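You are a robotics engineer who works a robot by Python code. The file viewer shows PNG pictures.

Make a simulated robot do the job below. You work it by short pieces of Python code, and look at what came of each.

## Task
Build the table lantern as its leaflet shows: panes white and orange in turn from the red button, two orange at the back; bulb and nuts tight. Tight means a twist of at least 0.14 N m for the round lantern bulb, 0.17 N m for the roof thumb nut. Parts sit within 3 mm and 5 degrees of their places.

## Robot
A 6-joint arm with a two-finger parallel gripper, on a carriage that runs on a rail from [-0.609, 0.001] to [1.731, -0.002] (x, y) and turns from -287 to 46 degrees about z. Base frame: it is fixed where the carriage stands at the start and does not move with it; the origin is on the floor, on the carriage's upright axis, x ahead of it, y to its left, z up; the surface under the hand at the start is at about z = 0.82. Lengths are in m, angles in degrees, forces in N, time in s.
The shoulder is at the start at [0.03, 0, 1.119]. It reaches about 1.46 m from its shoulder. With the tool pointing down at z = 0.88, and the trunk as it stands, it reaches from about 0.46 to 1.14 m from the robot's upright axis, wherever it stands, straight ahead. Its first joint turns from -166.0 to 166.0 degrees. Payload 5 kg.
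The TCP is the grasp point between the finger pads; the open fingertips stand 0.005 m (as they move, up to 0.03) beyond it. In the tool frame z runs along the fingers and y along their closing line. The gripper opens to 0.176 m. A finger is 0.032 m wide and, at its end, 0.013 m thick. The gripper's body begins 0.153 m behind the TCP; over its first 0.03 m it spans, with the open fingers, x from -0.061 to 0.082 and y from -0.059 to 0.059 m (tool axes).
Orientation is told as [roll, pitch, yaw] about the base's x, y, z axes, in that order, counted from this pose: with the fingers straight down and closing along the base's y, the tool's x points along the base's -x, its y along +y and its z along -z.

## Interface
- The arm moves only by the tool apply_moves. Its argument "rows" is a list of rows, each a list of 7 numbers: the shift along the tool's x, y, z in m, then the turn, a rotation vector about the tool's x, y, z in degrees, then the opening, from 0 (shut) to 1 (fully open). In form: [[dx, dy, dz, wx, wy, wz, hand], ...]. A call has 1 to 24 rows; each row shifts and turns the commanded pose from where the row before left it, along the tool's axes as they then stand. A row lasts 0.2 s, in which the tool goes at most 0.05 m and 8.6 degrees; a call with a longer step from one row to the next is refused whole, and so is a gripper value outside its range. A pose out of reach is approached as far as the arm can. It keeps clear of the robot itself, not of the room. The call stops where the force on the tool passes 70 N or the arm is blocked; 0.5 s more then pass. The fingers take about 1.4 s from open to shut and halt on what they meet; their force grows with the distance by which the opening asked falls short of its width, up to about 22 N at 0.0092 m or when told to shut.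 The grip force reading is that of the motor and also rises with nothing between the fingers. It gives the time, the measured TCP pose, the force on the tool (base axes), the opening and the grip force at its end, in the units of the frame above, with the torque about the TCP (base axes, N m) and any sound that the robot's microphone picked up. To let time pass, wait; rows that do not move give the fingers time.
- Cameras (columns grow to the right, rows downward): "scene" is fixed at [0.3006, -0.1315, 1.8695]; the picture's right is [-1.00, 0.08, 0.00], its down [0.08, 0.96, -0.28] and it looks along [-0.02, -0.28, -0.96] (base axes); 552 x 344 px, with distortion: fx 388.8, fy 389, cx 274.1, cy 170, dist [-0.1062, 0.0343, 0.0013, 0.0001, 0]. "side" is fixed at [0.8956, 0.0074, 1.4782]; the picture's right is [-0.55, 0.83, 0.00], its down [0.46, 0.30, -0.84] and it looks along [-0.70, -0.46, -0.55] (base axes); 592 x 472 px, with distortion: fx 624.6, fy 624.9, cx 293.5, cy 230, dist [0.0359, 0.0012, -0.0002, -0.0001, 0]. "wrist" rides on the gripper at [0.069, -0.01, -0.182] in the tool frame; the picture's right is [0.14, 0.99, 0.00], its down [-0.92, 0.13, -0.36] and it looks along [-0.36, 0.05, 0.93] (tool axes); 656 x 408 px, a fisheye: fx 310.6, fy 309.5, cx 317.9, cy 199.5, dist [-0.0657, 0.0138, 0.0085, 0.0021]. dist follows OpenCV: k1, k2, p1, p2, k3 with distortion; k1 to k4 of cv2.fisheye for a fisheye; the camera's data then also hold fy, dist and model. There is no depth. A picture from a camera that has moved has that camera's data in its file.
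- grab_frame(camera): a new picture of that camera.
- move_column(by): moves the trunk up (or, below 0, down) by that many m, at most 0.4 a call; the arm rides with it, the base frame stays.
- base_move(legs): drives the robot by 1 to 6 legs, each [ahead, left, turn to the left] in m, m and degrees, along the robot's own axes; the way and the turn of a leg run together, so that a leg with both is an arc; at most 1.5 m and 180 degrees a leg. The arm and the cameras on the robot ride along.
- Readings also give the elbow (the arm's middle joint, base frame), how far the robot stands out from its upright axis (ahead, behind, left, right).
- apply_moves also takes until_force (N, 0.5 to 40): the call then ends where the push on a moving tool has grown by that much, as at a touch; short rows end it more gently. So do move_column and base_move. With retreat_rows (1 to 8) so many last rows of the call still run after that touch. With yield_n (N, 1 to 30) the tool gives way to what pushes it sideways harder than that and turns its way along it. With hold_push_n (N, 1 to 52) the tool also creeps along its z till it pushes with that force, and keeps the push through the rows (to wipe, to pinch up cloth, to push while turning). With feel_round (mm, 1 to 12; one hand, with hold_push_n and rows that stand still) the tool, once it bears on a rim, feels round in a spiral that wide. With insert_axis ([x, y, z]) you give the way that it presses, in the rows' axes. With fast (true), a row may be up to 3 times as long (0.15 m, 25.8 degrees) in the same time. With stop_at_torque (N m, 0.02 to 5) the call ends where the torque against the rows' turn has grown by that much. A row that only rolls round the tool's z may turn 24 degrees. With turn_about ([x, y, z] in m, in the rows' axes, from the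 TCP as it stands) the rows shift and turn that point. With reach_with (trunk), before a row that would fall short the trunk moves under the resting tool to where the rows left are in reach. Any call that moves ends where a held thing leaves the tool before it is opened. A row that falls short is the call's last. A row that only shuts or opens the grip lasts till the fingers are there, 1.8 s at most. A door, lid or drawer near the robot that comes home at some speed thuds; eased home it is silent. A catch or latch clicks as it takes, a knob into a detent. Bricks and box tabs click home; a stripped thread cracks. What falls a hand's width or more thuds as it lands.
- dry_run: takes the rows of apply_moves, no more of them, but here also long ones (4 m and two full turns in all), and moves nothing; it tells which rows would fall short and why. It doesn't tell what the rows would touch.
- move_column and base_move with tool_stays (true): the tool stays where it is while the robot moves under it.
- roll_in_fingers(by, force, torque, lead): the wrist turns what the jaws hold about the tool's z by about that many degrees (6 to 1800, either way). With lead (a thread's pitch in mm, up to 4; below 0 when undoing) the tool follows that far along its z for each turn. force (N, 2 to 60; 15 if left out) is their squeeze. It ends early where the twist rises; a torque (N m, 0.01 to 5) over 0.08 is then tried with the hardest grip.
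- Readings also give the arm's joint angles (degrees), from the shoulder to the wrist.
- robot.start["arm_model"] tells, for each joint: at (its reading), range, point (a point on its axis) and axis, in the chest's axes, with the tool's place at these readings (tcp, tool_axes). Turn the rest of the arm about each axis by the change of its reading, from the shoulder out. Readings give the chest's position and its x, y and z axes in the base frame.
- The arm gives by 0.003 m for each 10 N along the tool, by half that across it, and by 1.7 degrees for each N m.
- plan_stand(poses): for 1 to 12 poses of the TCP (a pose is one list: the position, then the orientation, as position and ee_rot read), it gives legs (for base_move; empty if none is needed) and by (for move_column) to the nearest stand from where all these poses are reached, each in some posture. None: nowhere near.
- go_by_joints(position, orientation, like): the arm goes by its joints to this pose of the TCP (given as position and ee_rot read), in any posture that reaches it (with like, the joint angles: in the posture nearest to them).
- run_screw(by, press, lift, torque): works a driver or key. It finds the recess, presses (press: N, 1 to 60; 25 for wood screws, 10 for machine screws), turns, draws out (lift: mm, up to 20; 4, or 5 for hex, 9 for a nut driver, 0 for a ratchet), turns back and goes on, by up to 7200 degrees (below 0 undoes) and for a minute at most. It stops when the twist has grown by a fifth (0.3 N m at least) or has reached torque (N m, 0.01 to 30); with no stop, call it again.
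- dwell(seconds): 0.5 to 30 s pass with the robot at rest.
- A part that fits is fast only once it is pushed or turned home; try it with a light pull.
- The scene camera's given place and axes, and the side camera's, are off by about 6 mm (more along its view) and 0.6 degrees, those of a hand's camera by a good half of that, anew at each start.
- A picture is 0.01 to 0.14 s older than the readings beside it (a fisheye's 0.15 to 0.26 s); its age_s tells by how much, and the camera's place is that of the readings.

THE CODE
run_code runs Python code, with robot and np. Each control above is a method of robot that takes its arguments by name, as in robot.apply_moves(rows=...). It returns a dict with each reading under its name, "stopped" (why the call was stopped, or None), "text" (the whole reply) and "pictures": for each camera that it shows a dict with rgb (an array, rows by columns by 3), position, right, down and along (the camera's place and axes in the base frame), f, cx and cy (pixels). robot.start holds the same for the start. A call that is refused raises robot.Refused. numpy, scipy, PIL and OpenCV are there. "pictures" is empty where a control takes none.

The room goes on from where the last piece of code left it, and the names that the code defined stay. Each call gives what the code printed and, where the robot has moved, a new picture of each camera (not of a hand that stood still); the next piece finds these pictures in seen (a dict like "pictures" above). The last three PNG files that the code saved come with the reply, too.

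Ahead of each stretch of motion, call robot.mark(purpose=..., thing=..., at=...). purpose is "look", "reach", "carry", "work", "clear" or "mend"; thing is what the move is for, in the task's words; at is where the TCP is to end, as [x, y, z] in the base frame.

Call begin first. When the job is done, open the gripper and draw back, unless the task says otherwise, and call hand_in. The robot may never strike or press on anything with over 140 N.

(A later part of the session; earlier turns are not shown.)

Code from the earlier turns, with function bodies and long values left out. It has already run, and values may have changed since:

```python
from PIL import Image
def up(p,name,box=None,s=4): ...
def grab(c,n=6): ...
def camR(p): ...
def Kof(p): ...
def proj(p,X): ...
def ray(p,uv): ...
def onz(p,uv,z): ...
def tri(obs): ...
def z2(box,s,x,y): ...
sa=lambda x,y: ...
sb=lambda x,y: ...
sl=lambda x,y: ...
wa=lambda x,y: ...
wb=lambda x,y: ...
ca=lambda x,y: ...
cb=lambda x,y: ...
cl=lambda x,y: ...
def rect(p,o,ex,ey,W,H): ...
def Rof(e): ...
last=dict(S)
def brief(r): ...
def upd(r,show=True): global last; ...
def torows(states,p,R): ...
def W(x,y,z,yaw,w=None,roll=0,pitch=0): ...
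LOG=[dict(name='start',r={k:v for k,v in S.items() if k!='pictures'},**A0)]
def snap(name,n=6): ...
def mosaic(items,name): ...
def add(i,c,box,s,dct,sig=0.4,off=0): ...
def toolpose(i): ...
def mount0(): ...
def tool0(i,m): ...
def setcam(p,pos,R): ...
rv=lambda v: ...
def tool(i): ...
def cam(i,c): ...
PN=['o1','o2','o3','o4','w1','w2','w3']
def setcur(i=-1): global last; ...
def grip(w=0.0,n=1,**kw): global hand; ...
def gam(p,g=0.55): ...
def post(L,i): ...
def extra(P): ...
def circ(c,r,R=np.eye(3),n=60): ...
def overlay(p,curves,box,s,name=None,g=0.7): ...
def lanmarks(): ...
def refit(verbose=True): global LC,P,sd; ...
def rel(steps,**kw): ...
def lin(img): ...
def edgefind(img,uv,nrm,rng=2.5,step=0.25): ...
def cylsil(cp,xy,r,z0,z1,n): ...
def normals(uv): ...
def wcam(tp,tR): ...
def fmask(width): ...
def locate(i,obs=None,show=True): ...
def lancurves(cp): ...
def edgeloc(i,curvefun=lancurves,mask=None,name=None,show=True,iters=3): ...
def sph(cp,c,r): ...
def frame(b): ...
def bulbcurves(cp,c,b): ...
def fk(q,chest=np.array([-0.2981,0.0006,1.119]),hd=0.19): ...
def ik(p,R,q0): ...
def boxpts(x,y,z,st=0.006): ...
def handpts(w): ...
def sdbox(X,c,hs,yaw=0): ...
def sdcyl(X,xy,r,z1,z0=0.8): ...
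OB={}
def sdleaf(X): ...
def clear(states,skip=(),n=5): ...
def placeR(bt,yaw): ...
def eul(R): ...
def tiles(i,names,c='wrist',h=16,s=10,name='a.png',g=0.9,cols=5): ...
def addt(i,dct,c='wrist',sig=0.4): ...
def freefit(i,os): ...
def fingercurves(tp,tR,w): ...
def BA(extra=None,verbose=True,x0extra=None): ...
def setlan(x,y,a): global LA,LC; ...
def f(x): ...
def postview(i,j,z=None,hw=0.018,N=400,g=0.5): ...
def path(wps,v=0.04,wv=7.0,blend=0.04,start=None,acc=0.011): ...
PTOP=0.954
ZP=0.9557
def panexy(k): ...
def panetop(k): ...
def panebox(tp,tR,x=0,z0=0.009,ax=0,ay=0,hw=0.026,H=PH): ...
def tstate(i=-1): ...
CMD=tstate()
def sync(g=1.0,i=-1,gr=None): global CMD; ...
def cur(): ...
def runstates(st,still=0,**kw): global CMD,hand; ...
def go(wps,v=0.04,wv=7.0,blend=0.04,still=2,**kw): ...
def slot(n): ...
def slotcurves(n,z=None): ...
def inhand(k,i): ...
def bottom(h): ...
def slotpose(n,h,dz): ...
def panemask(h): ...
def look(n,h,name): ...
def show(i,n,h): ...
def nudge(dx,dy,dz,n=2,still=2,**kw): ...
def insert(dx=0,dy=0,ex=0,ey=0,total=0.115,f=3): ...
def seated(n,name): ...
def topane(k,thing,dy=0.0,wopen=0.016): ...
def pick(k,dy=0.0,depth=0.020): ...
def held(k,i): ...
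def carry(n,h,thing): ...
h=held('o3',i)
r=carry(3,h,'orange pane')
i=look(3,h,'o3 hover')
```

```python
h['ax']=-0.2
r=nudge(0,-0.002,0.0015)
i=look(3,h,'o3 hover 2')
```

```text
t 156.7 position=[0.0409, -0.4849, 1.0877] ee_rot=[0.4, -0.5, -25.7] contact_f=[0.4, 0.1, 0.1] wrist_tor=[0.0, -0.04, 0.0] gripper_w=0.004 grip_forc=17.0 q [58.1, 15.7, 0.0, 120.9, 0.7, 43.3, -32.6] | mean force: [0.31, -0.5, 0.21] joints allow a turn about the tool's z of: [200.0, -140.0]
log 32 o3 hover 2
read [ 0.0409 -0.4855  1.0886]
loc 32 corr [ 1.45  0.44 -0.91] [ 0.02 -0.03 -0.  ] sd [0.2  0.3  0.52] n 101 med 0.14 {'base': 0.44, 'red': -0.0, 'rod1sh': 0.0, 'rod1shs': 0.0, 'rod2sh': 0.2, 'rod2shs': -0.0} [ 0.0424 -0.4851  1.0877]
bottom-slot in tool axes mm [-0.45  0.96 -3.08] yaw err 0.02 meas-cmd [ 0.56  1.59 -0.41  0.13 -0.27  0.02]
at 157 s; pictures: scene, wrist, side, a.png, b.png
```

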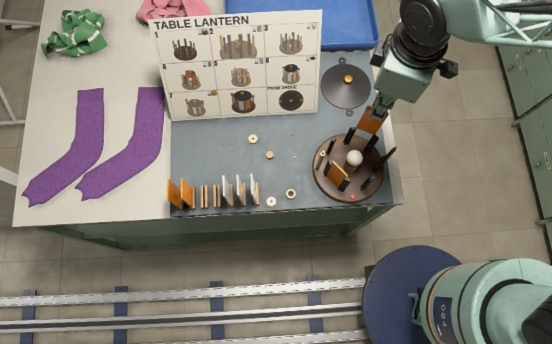

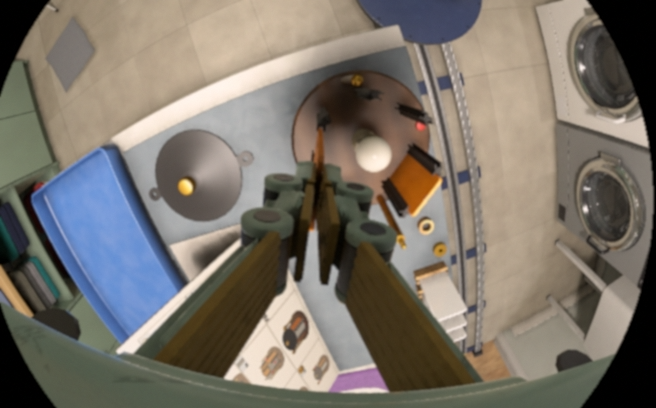

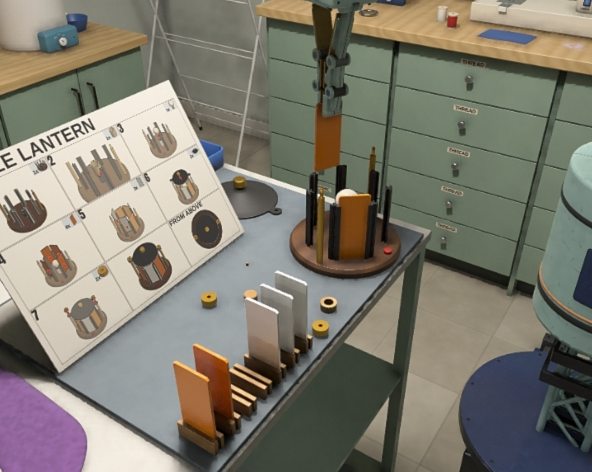

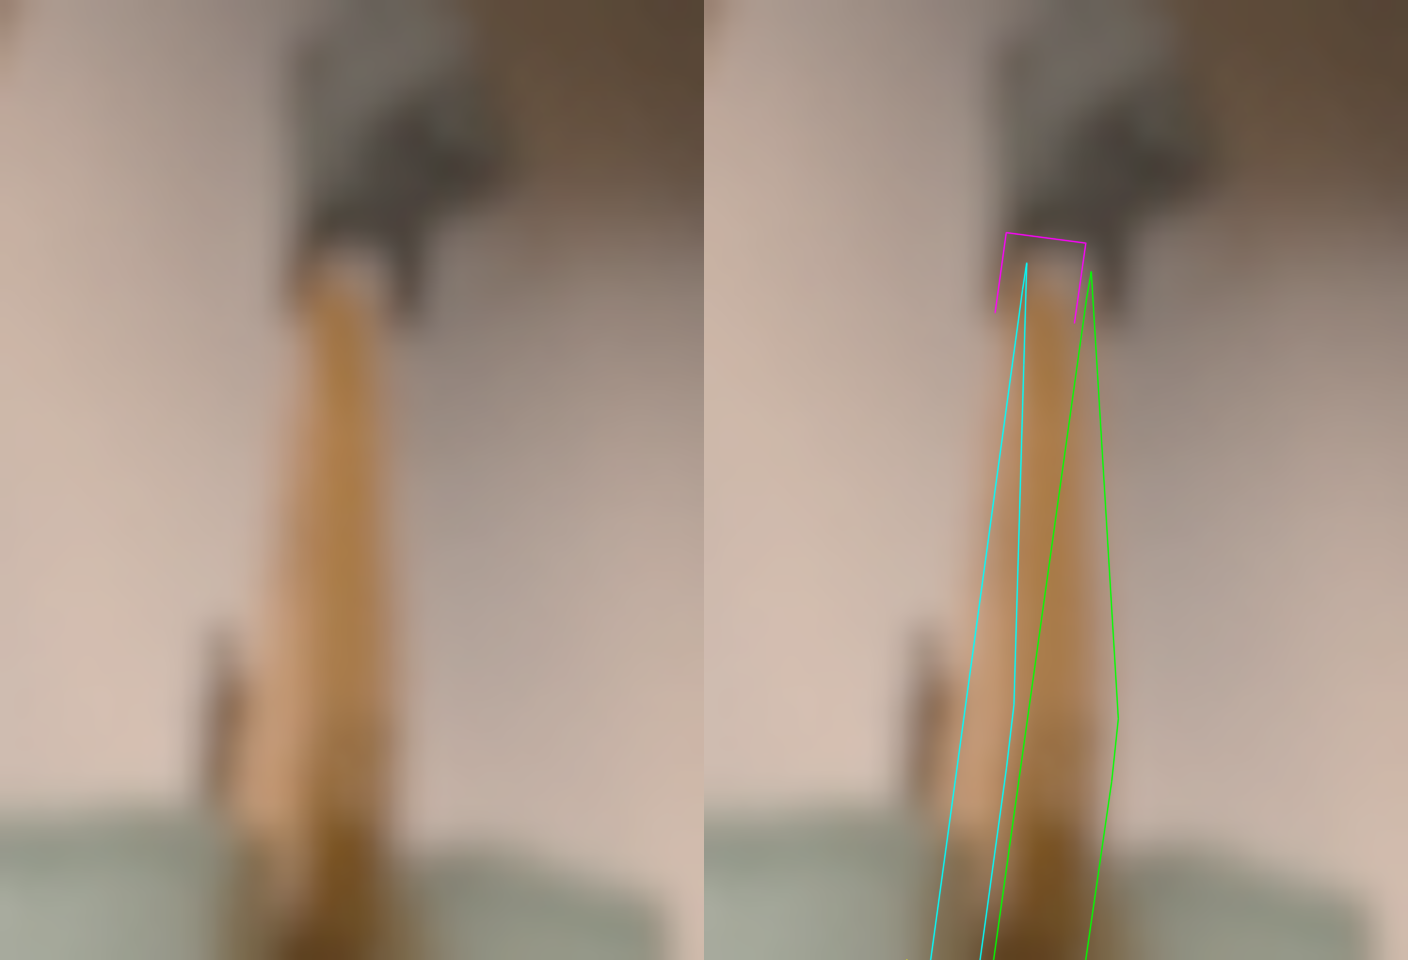

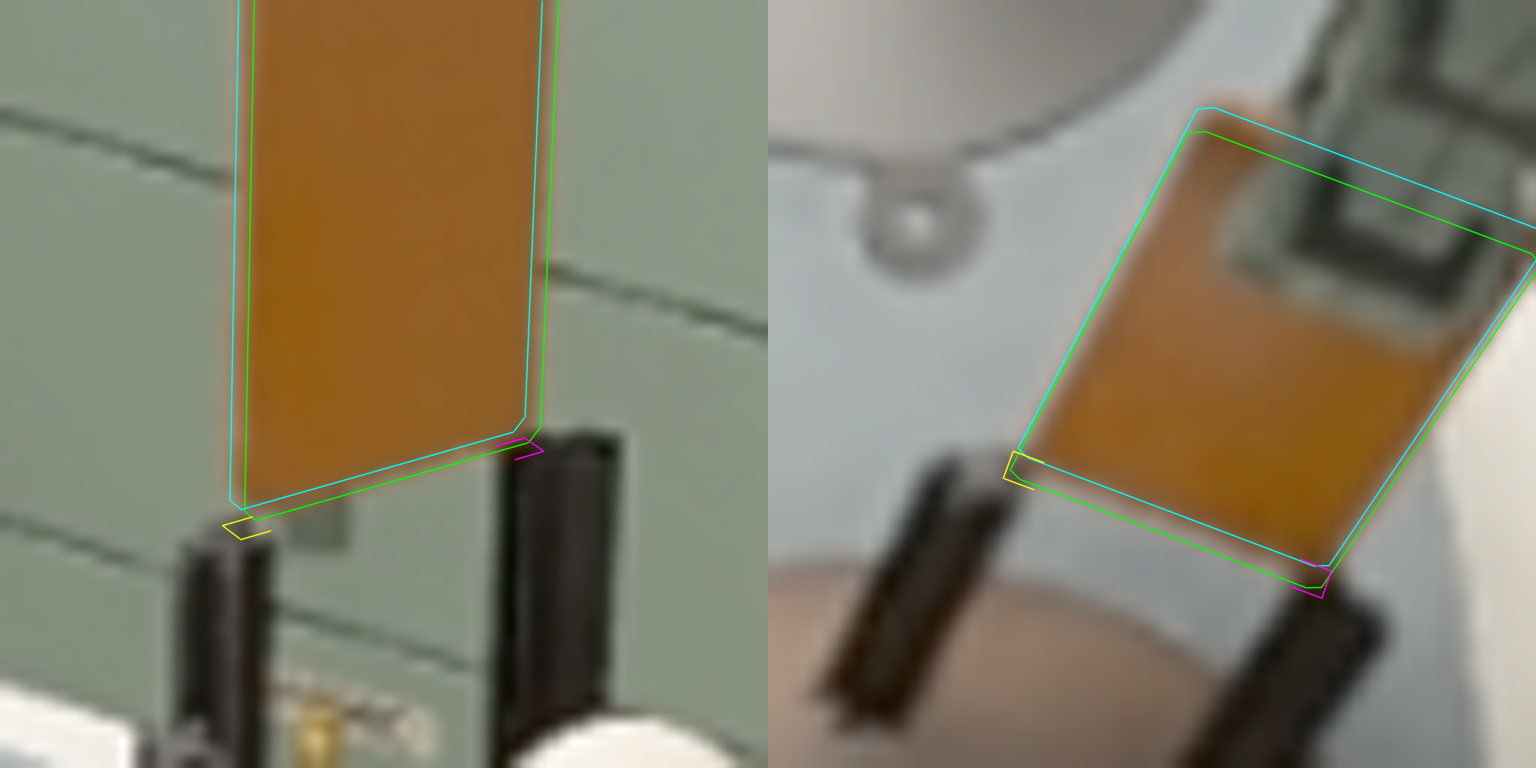

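```python
h['ax']=0.3
r=insert(dy=0.0003,ex=0.0008,total=0.1145)
fz=r['position'][2]-bottom(h)[2]; print('pane foot z',fz)
if fz<0.852:
    i=seated(3,'o3 seated')
    topane('o2','orange pane'); i=len(LOG)-1
    overlay(cam(i,'wrist'),[panetop(k) for k in PN if k in OB],(150,90,480,250),4,'b.png');
    overlay(cam(i,'side'),lanmarks()[:3],(280,140,410,285),7,'c.png');
```

```text
t 157.7 position=[0.0405, -0.4855, 1.087] ee_rot=[0.4, -0.4, -25.6] contact_f=[-0.2, 1.1, -0.4] wrist_tor=[0.01, 0.05, 0.01] gripper_w=0.004 grip_forc=17.3 q [58.1, 15.8, 0.0, 120.9, 0.7, 43.1, -32.6] | joints allow a turn about the tool's z of: [200.0, -140.0] stopped in row 2: the force on the tool changed by as much as was asked; the commanded pose now lies on the row's line, as far along as the tool got
pane foot z 0.9580972830648322
at 158 s; pictures: scene, wrist, side
```

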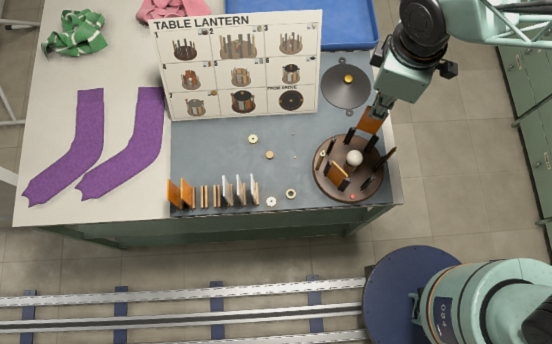

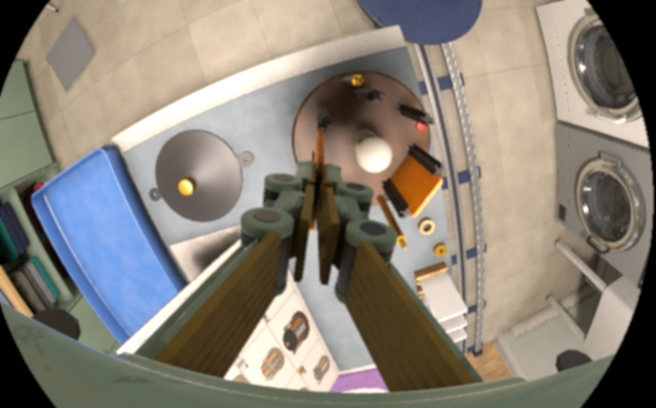

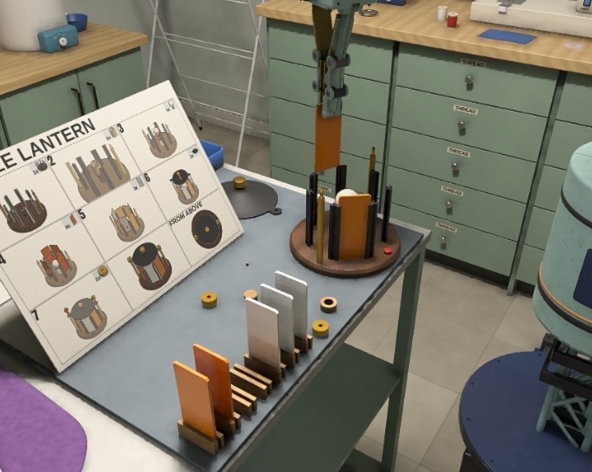

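```python
CMD[:3]-=Rof(CMD[3:6])@[0.0008,0,0]
i=look(3,h,'o3 touch')
Image.fromarray(np.hstack([overlay(cam(j,'wrist'),[],(304,112,336,180),12,g=.55) for j in(27,31,32,33)])).save('c.png')
```

```text
log 33 o3 touch
read [ 0.0408 -0.4862  1.0871]
loc 33 corr [ 1.02  0.7  -0.68] [ 0.03 -0.1  -0.02] sd [0.21 0.3  0.52] n 90 med 0.17 {'base': 0.5, 'red': -0.08, 'rod1sh': -0.0, 'rod1shs': 0.0, 'rod2sh': 0.19, 'rod2shs': 0.03} [ 0.0418 -0.4855  1.0864]
bottom-slot in tool axes mm [-0.04 -0.64 -1.83] yaw err -0.0 meas-cmd [-0.18  0.92 -0.58  0.13 -0.26 -0.  ]
at 158 s; pictures: a.png, b.png, c.png
```

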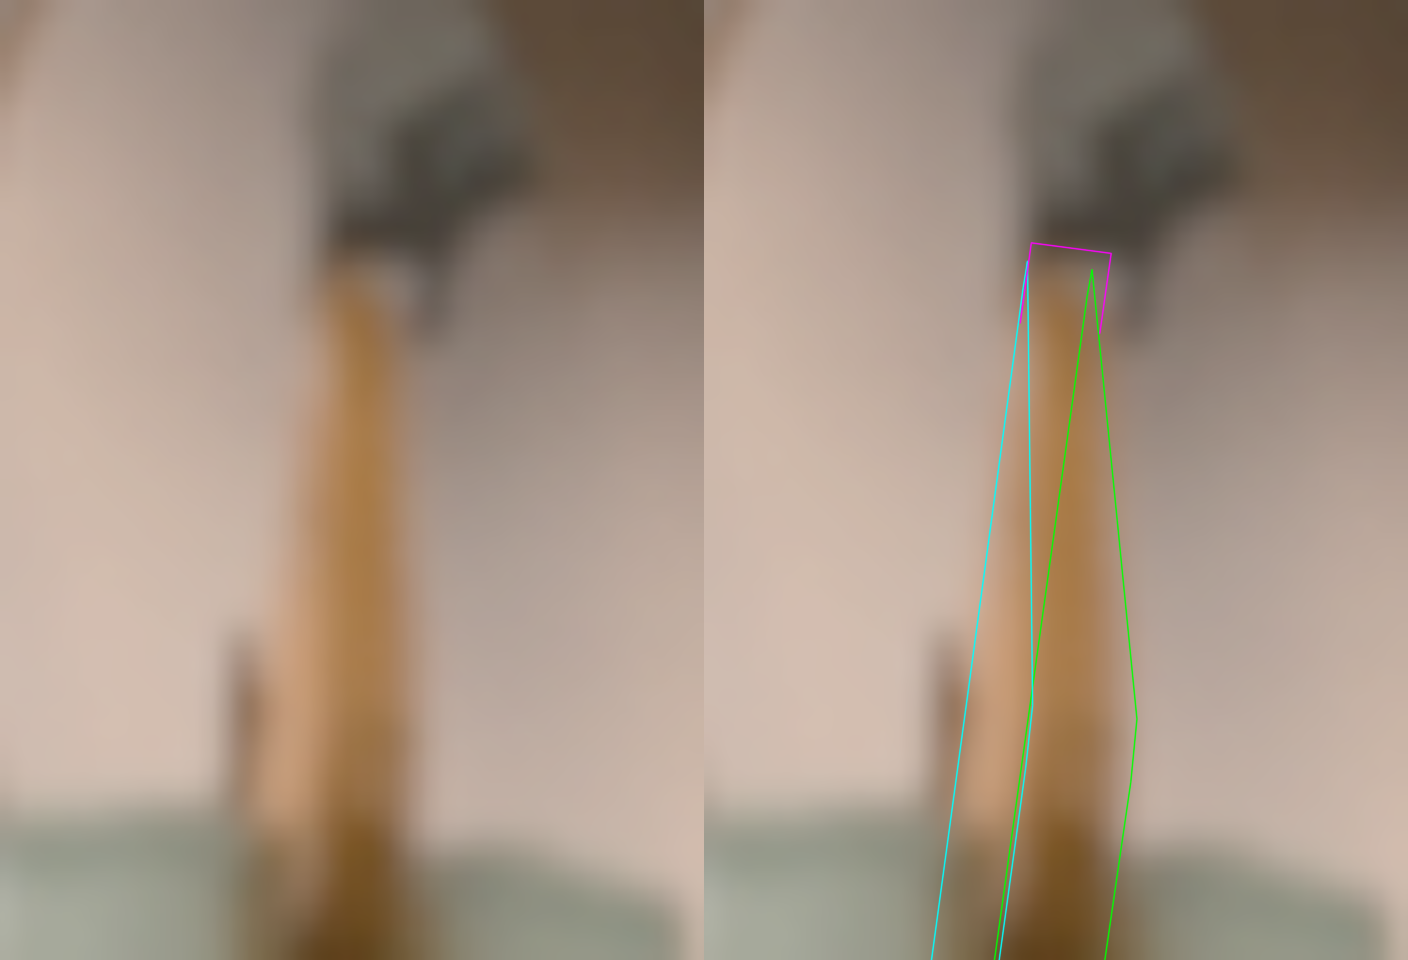

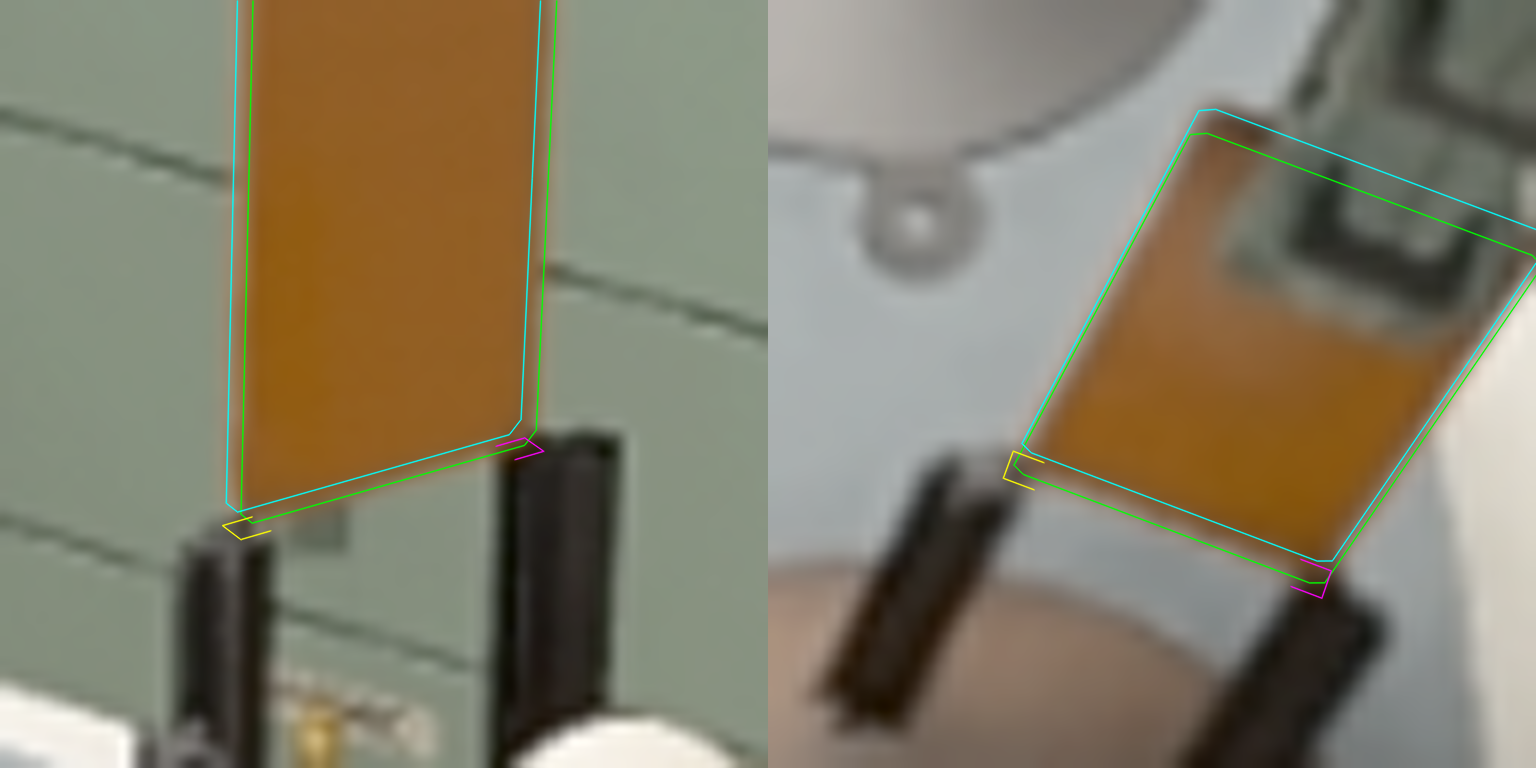

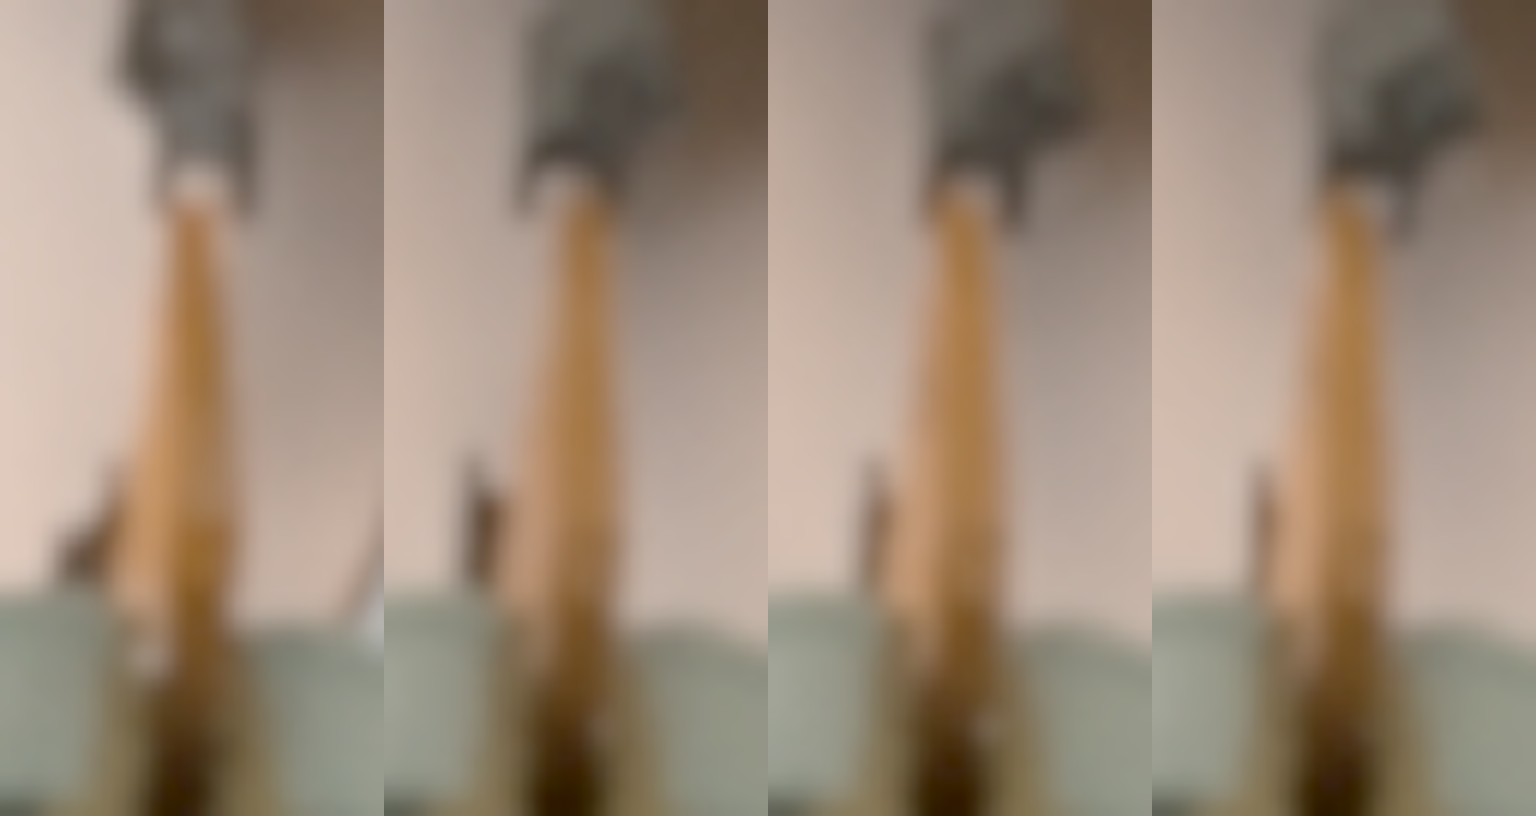

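```python
def insert(dx=0,dy=0,ex=0,ey=0,f=3,lift=0.0):
    global CMD
    c=cur(); R=Rof(c[3:6]); total=last['position'][2]-bottom(h)[2]-0.8435
    dz=np.cumsum(([-lift,0] if np.hypot(dx,dy)>0.0004 else [])+[0.002]*3+[(total-0.006)/18]*18); st=[]
    def at(z):
        t=c.copy(); u=max(0,(z-0.009)/(total-0.009)); t[:3]+=R@[dx+ex*u,dy+ey*u,0]+np.array([0,0,-z]); return t
    z0=last['position'][2]; r=runstates([at(z) for z in dz],0,until_force=f)
    if r['stopped']: CMD=at(z0-r['position'][2])
    fz=r['position'][2]-bottom(h)[2]; print('pane foot z',fz); return fz
def after(n,name,k,thing,**kw):
    seated(n,name); topane(k,thing,**kw); i=len(LOG)-1
    overlay(cam(i,'wrist'),[panetop(k) for k in PN if k in OB],(150,90,480,250),4,'b.png');
    overlay(cam(i,'side'),lanmarks()[:3],(280,140,410,285),7,'c.png');
fz=insert(dy=0.0011,ex=0.0008,lift=0.0003)
if fz<0.852: after(3,'o3 seated','o2','orange pane')
else: i=look(3,h,'o3 touch')
```

```text
t 162.4 position=[0.0418, -0.4839, 1.0084] ee_rot=[0.4, -0.6, -25.8] contact_f=[1.7, -0.4, 0.3] wrist_tor=[-0.05, -0.11, -0.01] gripper_w=0.004 grip_forc=17.7 q [57.9, 21.0, 0.0, 125.4, 1.0, 33.3, -32.8] | joints allow a turn about the tool's z of: [200.0, -140.0] stopped in row 19: the force on the tool changed by as much as was asked; the commanded pose now lies on the row's line, as far along as the tool got
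pane foot z 0.8794972830648322
log 34 o3 touch
read [ 0.0423 -0.4837  1.0087]
loc 34 corr [ 0.65  1.08 -0.52] [ 0.02 -0.08 -0.  ] sd [0.13 0.23 0.47] n 87 med 0.1 {'base': 0.27, 'red': -0.03, 'rod1sh': -0.0, 'rod1shs': 0.0, 'rod2sh': 0.08, 'rod2shs': -0.02} [ 0.0429 -0.4826  1.0082]
bottom-slot in tool axes mm [ 0.66  1.84 76.41] yaw err 0.03 meas-cmd [ 0.94  2.58 -0.2   0.11 -0.44  0.03]
at 162 s; pictures: scene, wrist, side, a.png, b.png
```

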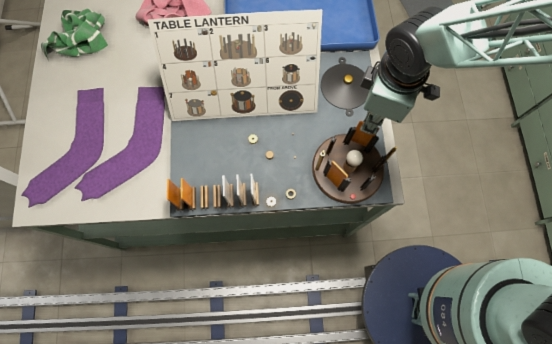

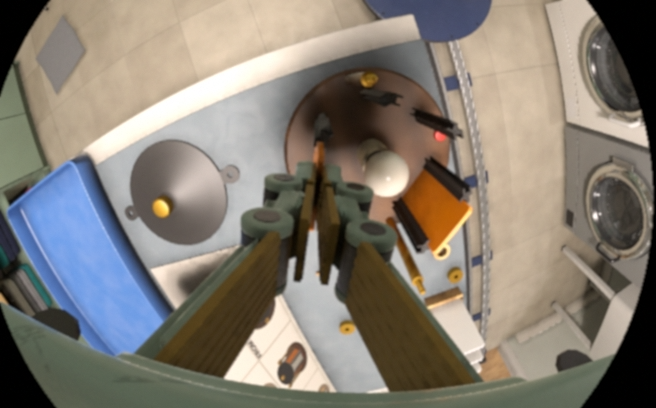

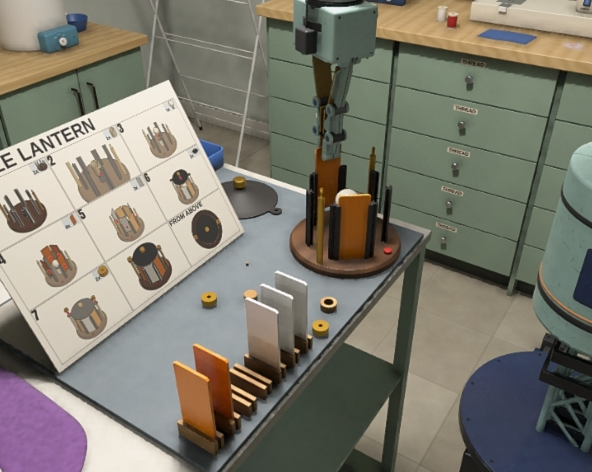

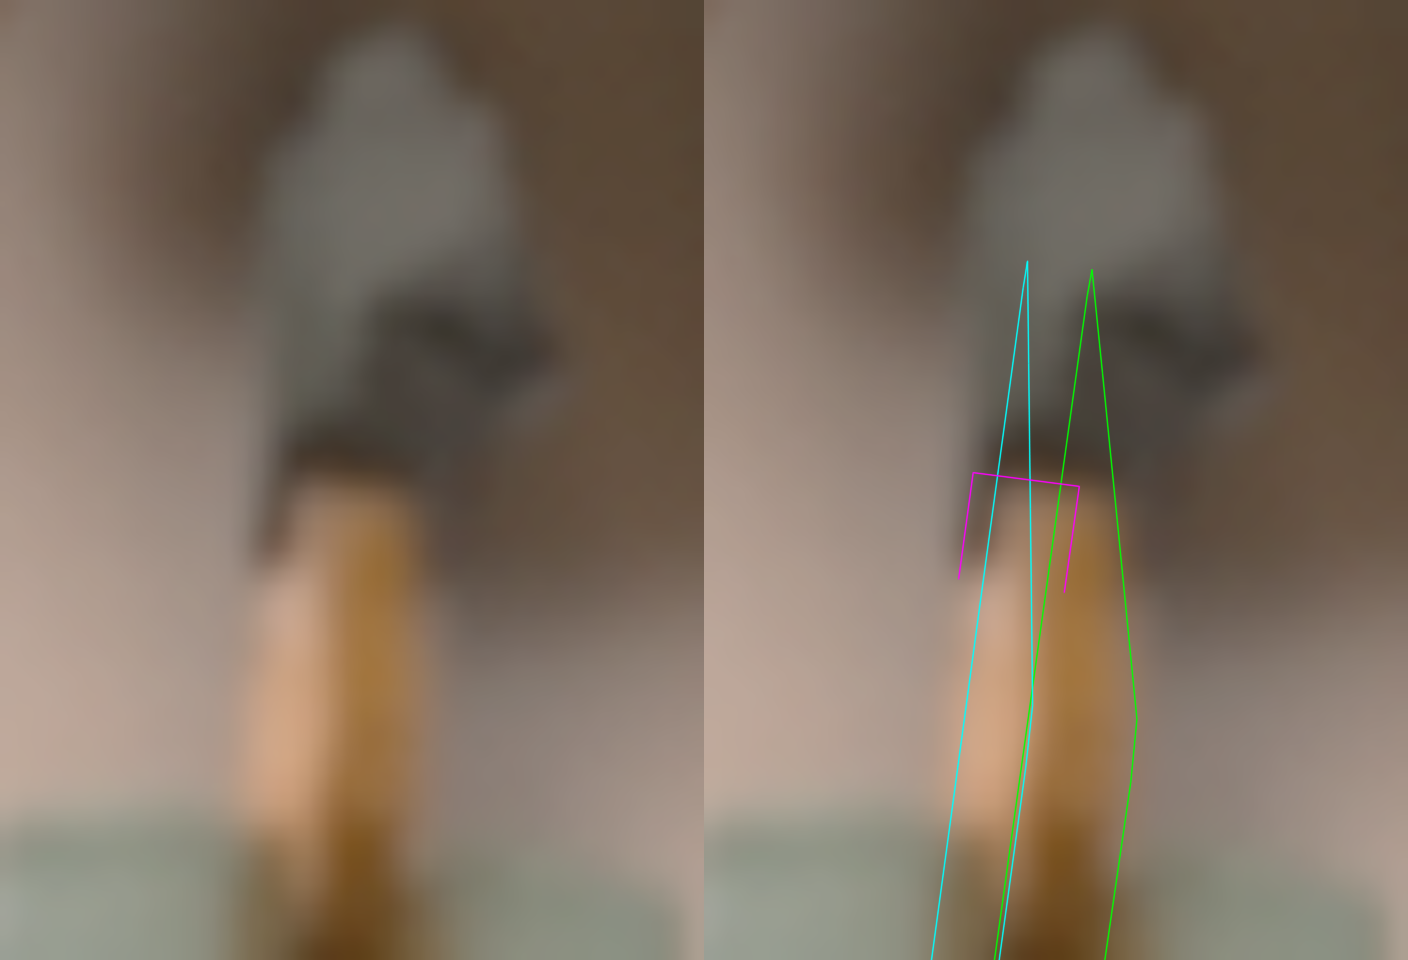

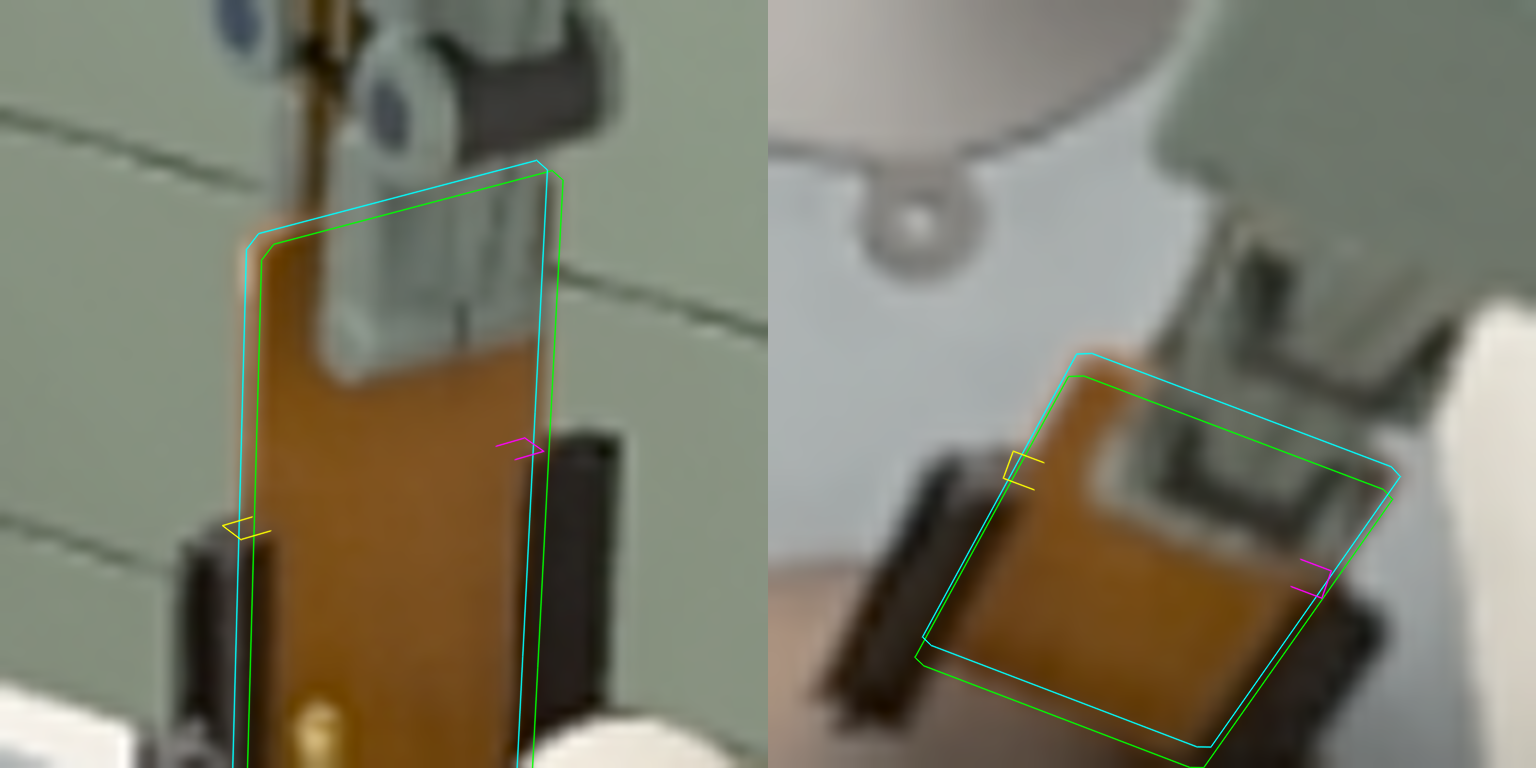

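```python
def insert(dx=0,dy=0,ex=0,ey=0,f=3,lift=0.0,inslot=False):
    global CMD
    c=cur(); R=Rof(c[3:6]); total=last['position'][2]-bottom(h)[2]-0.8425
    n=int(min(18,np.ceil(total/0.005)))
    dz=np.cumsum([total/n]*n if inslot else ([-lift,0] if np.hypot(dx,dy)>0.0004 else [])+[0.002]*3+[(total-0.006)/n]*n)
    def at(z):
        t=c.copy(); u=max(0,(z-0.009)/(total-0.009)); t[:3]+=R@[dx+ex*u,dy+ey*u,0]+np.array([0,0,-z]); return t
    z0=last['position'][2]; r=runstates([at(z) for z in dz],0,until_force=f)
    if r['stopped']: CMD=at(z0-r['position'][2])
    fz=r['position'][2]-bottom(h)[2]; print('pane foot z',fz); return fz
fz=insert(dx=-0.0009,dy=-0.0006,f=4,inslot=True)
if fz<0.852: after(3,'o3 seated','o2','orange pane')
else: i=look(3,h,'o3 touch')
```

```text
t 163.9 position=[0.0422, -0.4844, 0.9963] ee_rot=[0.4, -0.4, -25.9] contact_f=[0.9, 0.9, 0.4] wrist_tor=[0.05, 0.03, 0.0] gripper_w=0.004 grip_forc=17.9 q [58.0, 22.1, 0.0, 125.7, 1.0, 32.1, -32.8] | joints allow a turn about the tool's z of: [200.0, -140.0] stopped in row 5: the force on the tool changed by as much as was asked; the commanded pose now lies on the row's line, as far along as the tool got
pane foot z 0.8673972830648322
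log 35 o3 touch
read [ 0.0416 -0.4848  0.9965]
loc 35 corr [ 1.08  0.94 -0.76] [-0.01 -0.17 -0.01] sd [0.13 0.23 0.48] n 85 med 0.21 {'base': 0.46, 'red': 0.03, 'rod1sh': 0.0, 'rod1shs': 0.0, 'rod2sh': -0.02, 'rod2shs': 0.03} [ 0.0427 -0.4838  0.9957]
bottom-slot in tool axes mm [ 0.55  0.59 88.89] yaw err -0.05 meas-cmd [ 0.15  2.32 -0.59  0.14 -0.38 -0.05]
at 164 s; pictures: scene, wrist, side, a.png, b.png
```

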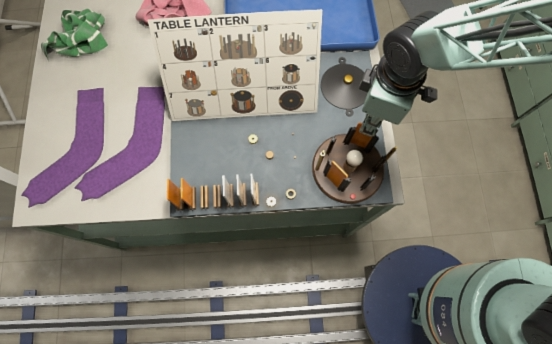

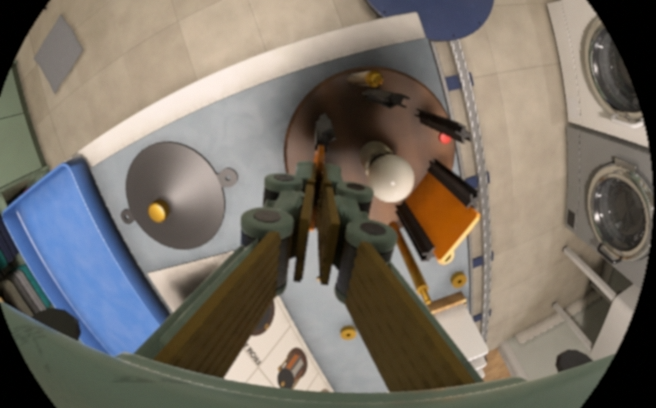

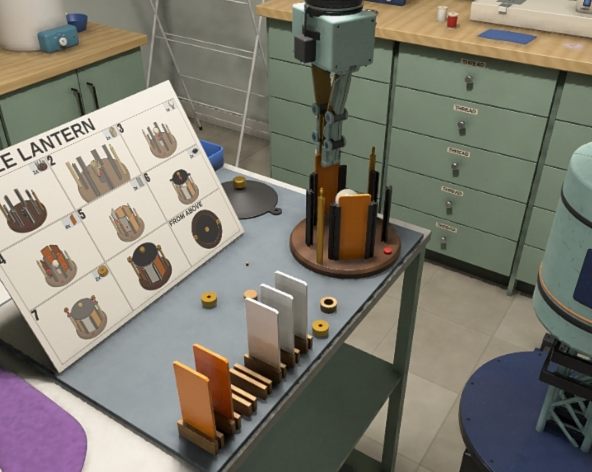

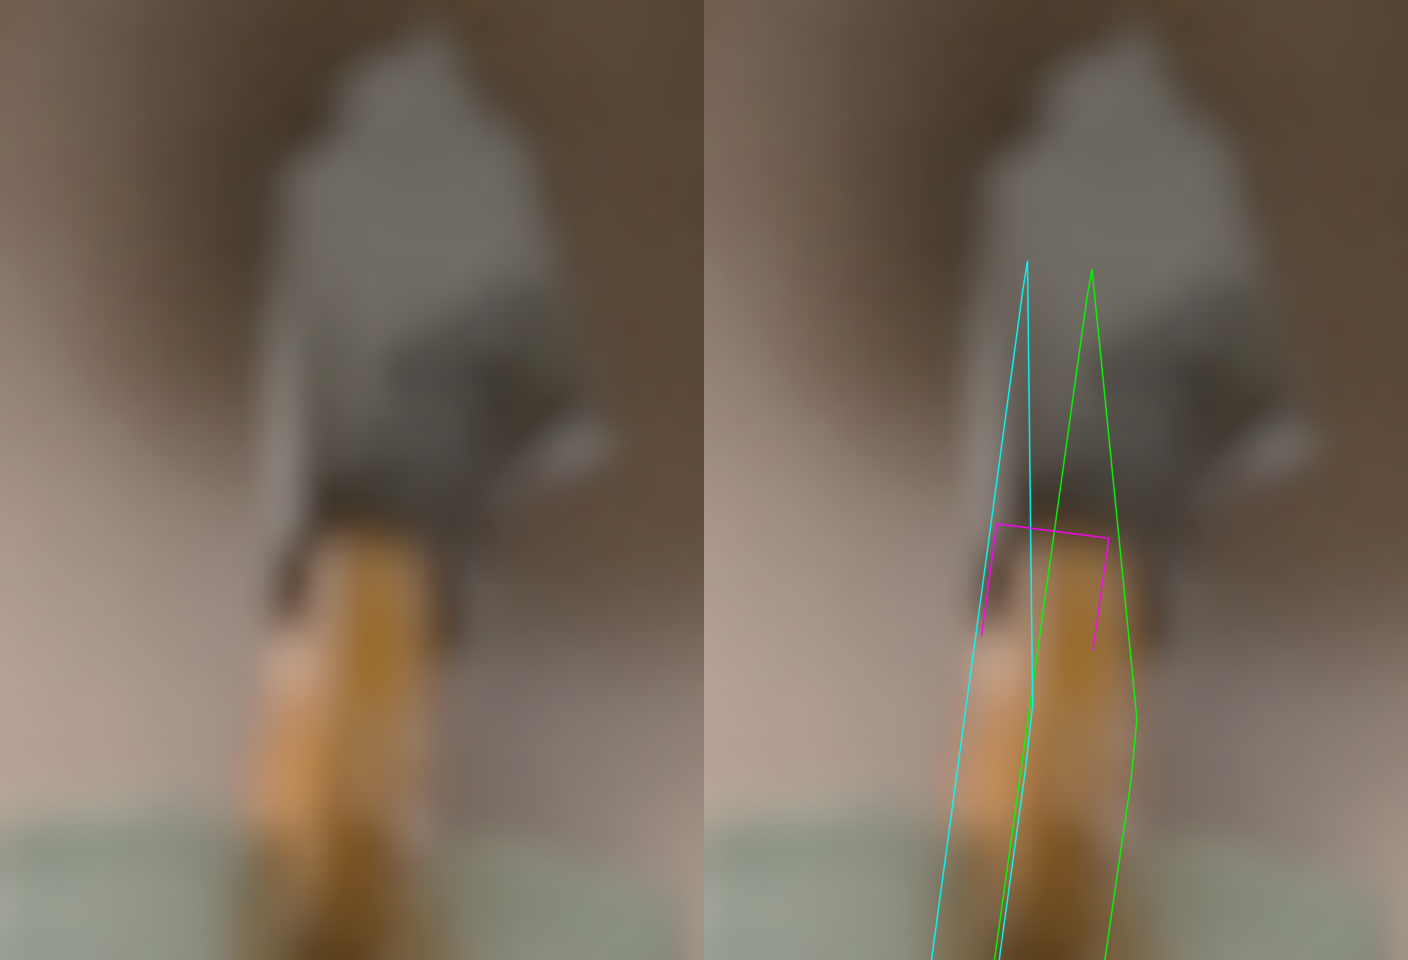

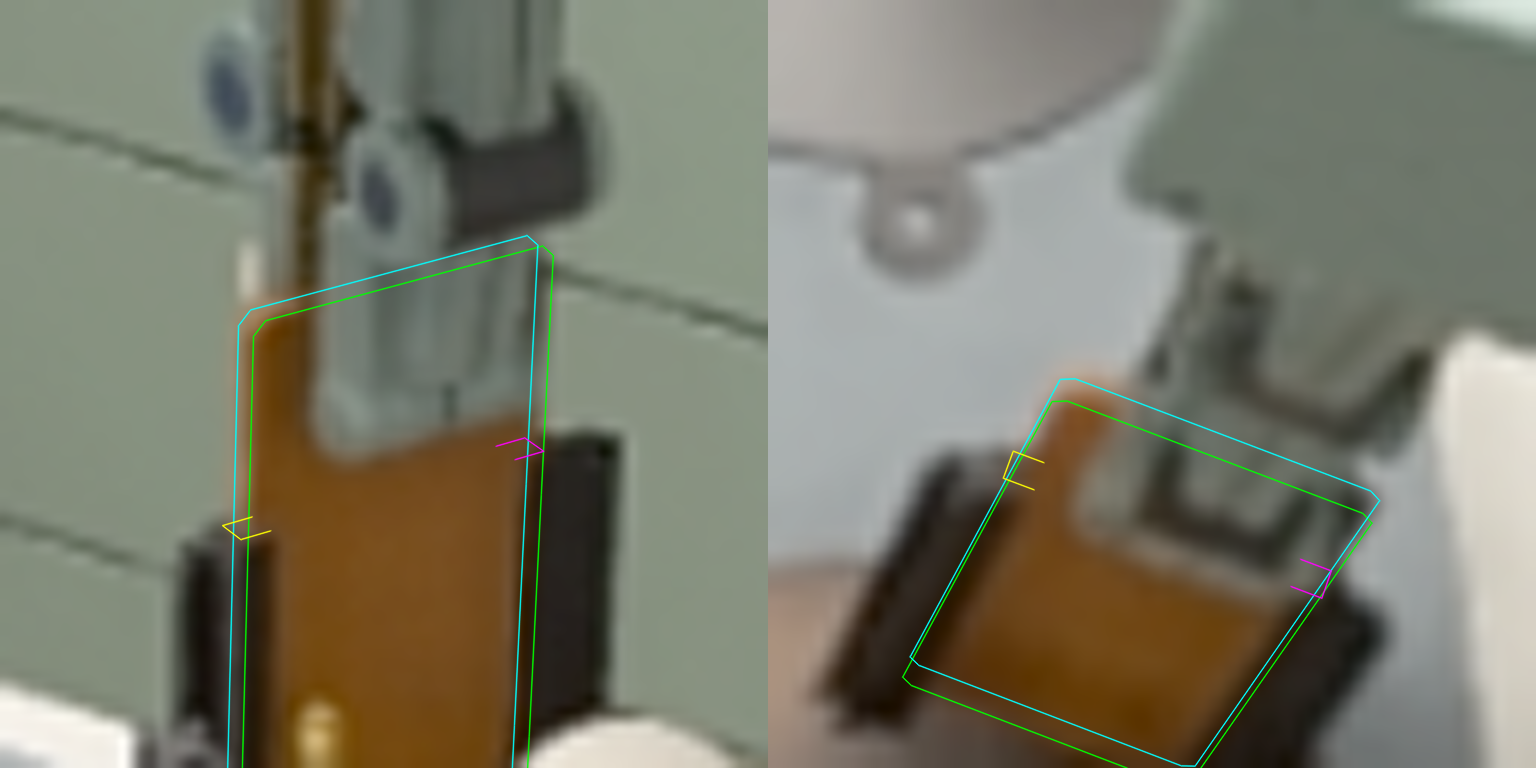

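```python
fz=insert(dx=-0.0003,dy=0.0003,f=7,inslot=True)
if fz<0.852: after(3,'o3 seated','o2','orange pane')
else: i=look(3,h,'o3 touch')
```

```text
t 165.5 position=[0.0416, -0.485, 0.9789] ee_rot=[0.4, -0.4, -25.8] contact_f=[0.7, -0.7, 1.0] wrist_tor=[0.03, 0.0, -0.01] gripper_w=0.004 grip_forc=17.8 q [57.9, 23.5, 0.0, 126.4, 0.9, 29.9, -32.7] | joints allow a turn about the tool's z of: [200.0, -140.0] stopped in row 5: the force on the tool changed by as much as was asked; the commanded pose now lies on the row's line, as far along as the tool got
pane foot z 0.8499972830648321
log 36 o3 seated
loc 36 corr [ 0.84  0.9  -0.78] [-0.01 -0.11 -0.  ] sd [0.12 0.21 0.46] n 85 med 0.17 {'base': 0.4, 'red': 0.04, 'rod1sh': -0.0, 'rod1shs': -0.0, 'rod2sh': 0.07, 'rod2shs': 0.03} [ 0.0432 -0.4841  0.978 ]
meas-cmd mm [ 0.3  1.9 -0.9] deg [ 0.16 -0.3  -0.01]
tool-slot [  0.0737   0.8648 -22.2813]
t 166.0 position=[0.0416, -0.485, 0.9788] ee_rot=[0.3, -0.3, -25.8] contact_f=[0.2, 0.1, -0.6] wrist_tor=[-0.01, 0.03, 0.02] gripper_w=0.016 grip_forc=0.1 q [57.9, 23.5, 0.0, 126.4, 0.9, 29.9, -32.7] | mean force: [-0.01, 0.13, 0.36] joints allow a turn about the tool's z of: [200.0, -140.0]
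clear(mm): [('pane3', 6, 0), ('posts', 9, 0), ('o2', 15, 17), ('o1', 18, 17), ('bulb', 36, 0)] of 18
t 170.1 position=[0.5034, -0.3685, 0.996] ee_rot=[-0.1, 0.0, -90.2] contact_f=[0.5, -1.2, 0.2] wrist_tor=[0.04, 0.05, -0.01] gripper_w=0.016 grip_forc=0.1 q [25.8, 40.6, 0.0, 87.4, 0.0, 52.1, 64.6] | joints allow a turn about the tool's z of: [100.0, -230.0]
log 37 over o2
meas-cmd mm [-0.2 -0.6 -2.4] deg [-0.11  0.06 -0.21]
hover err [-0.2214 -0.5988]
at 170 s; pictures: scene, wrist, side, b.png, c.png
```

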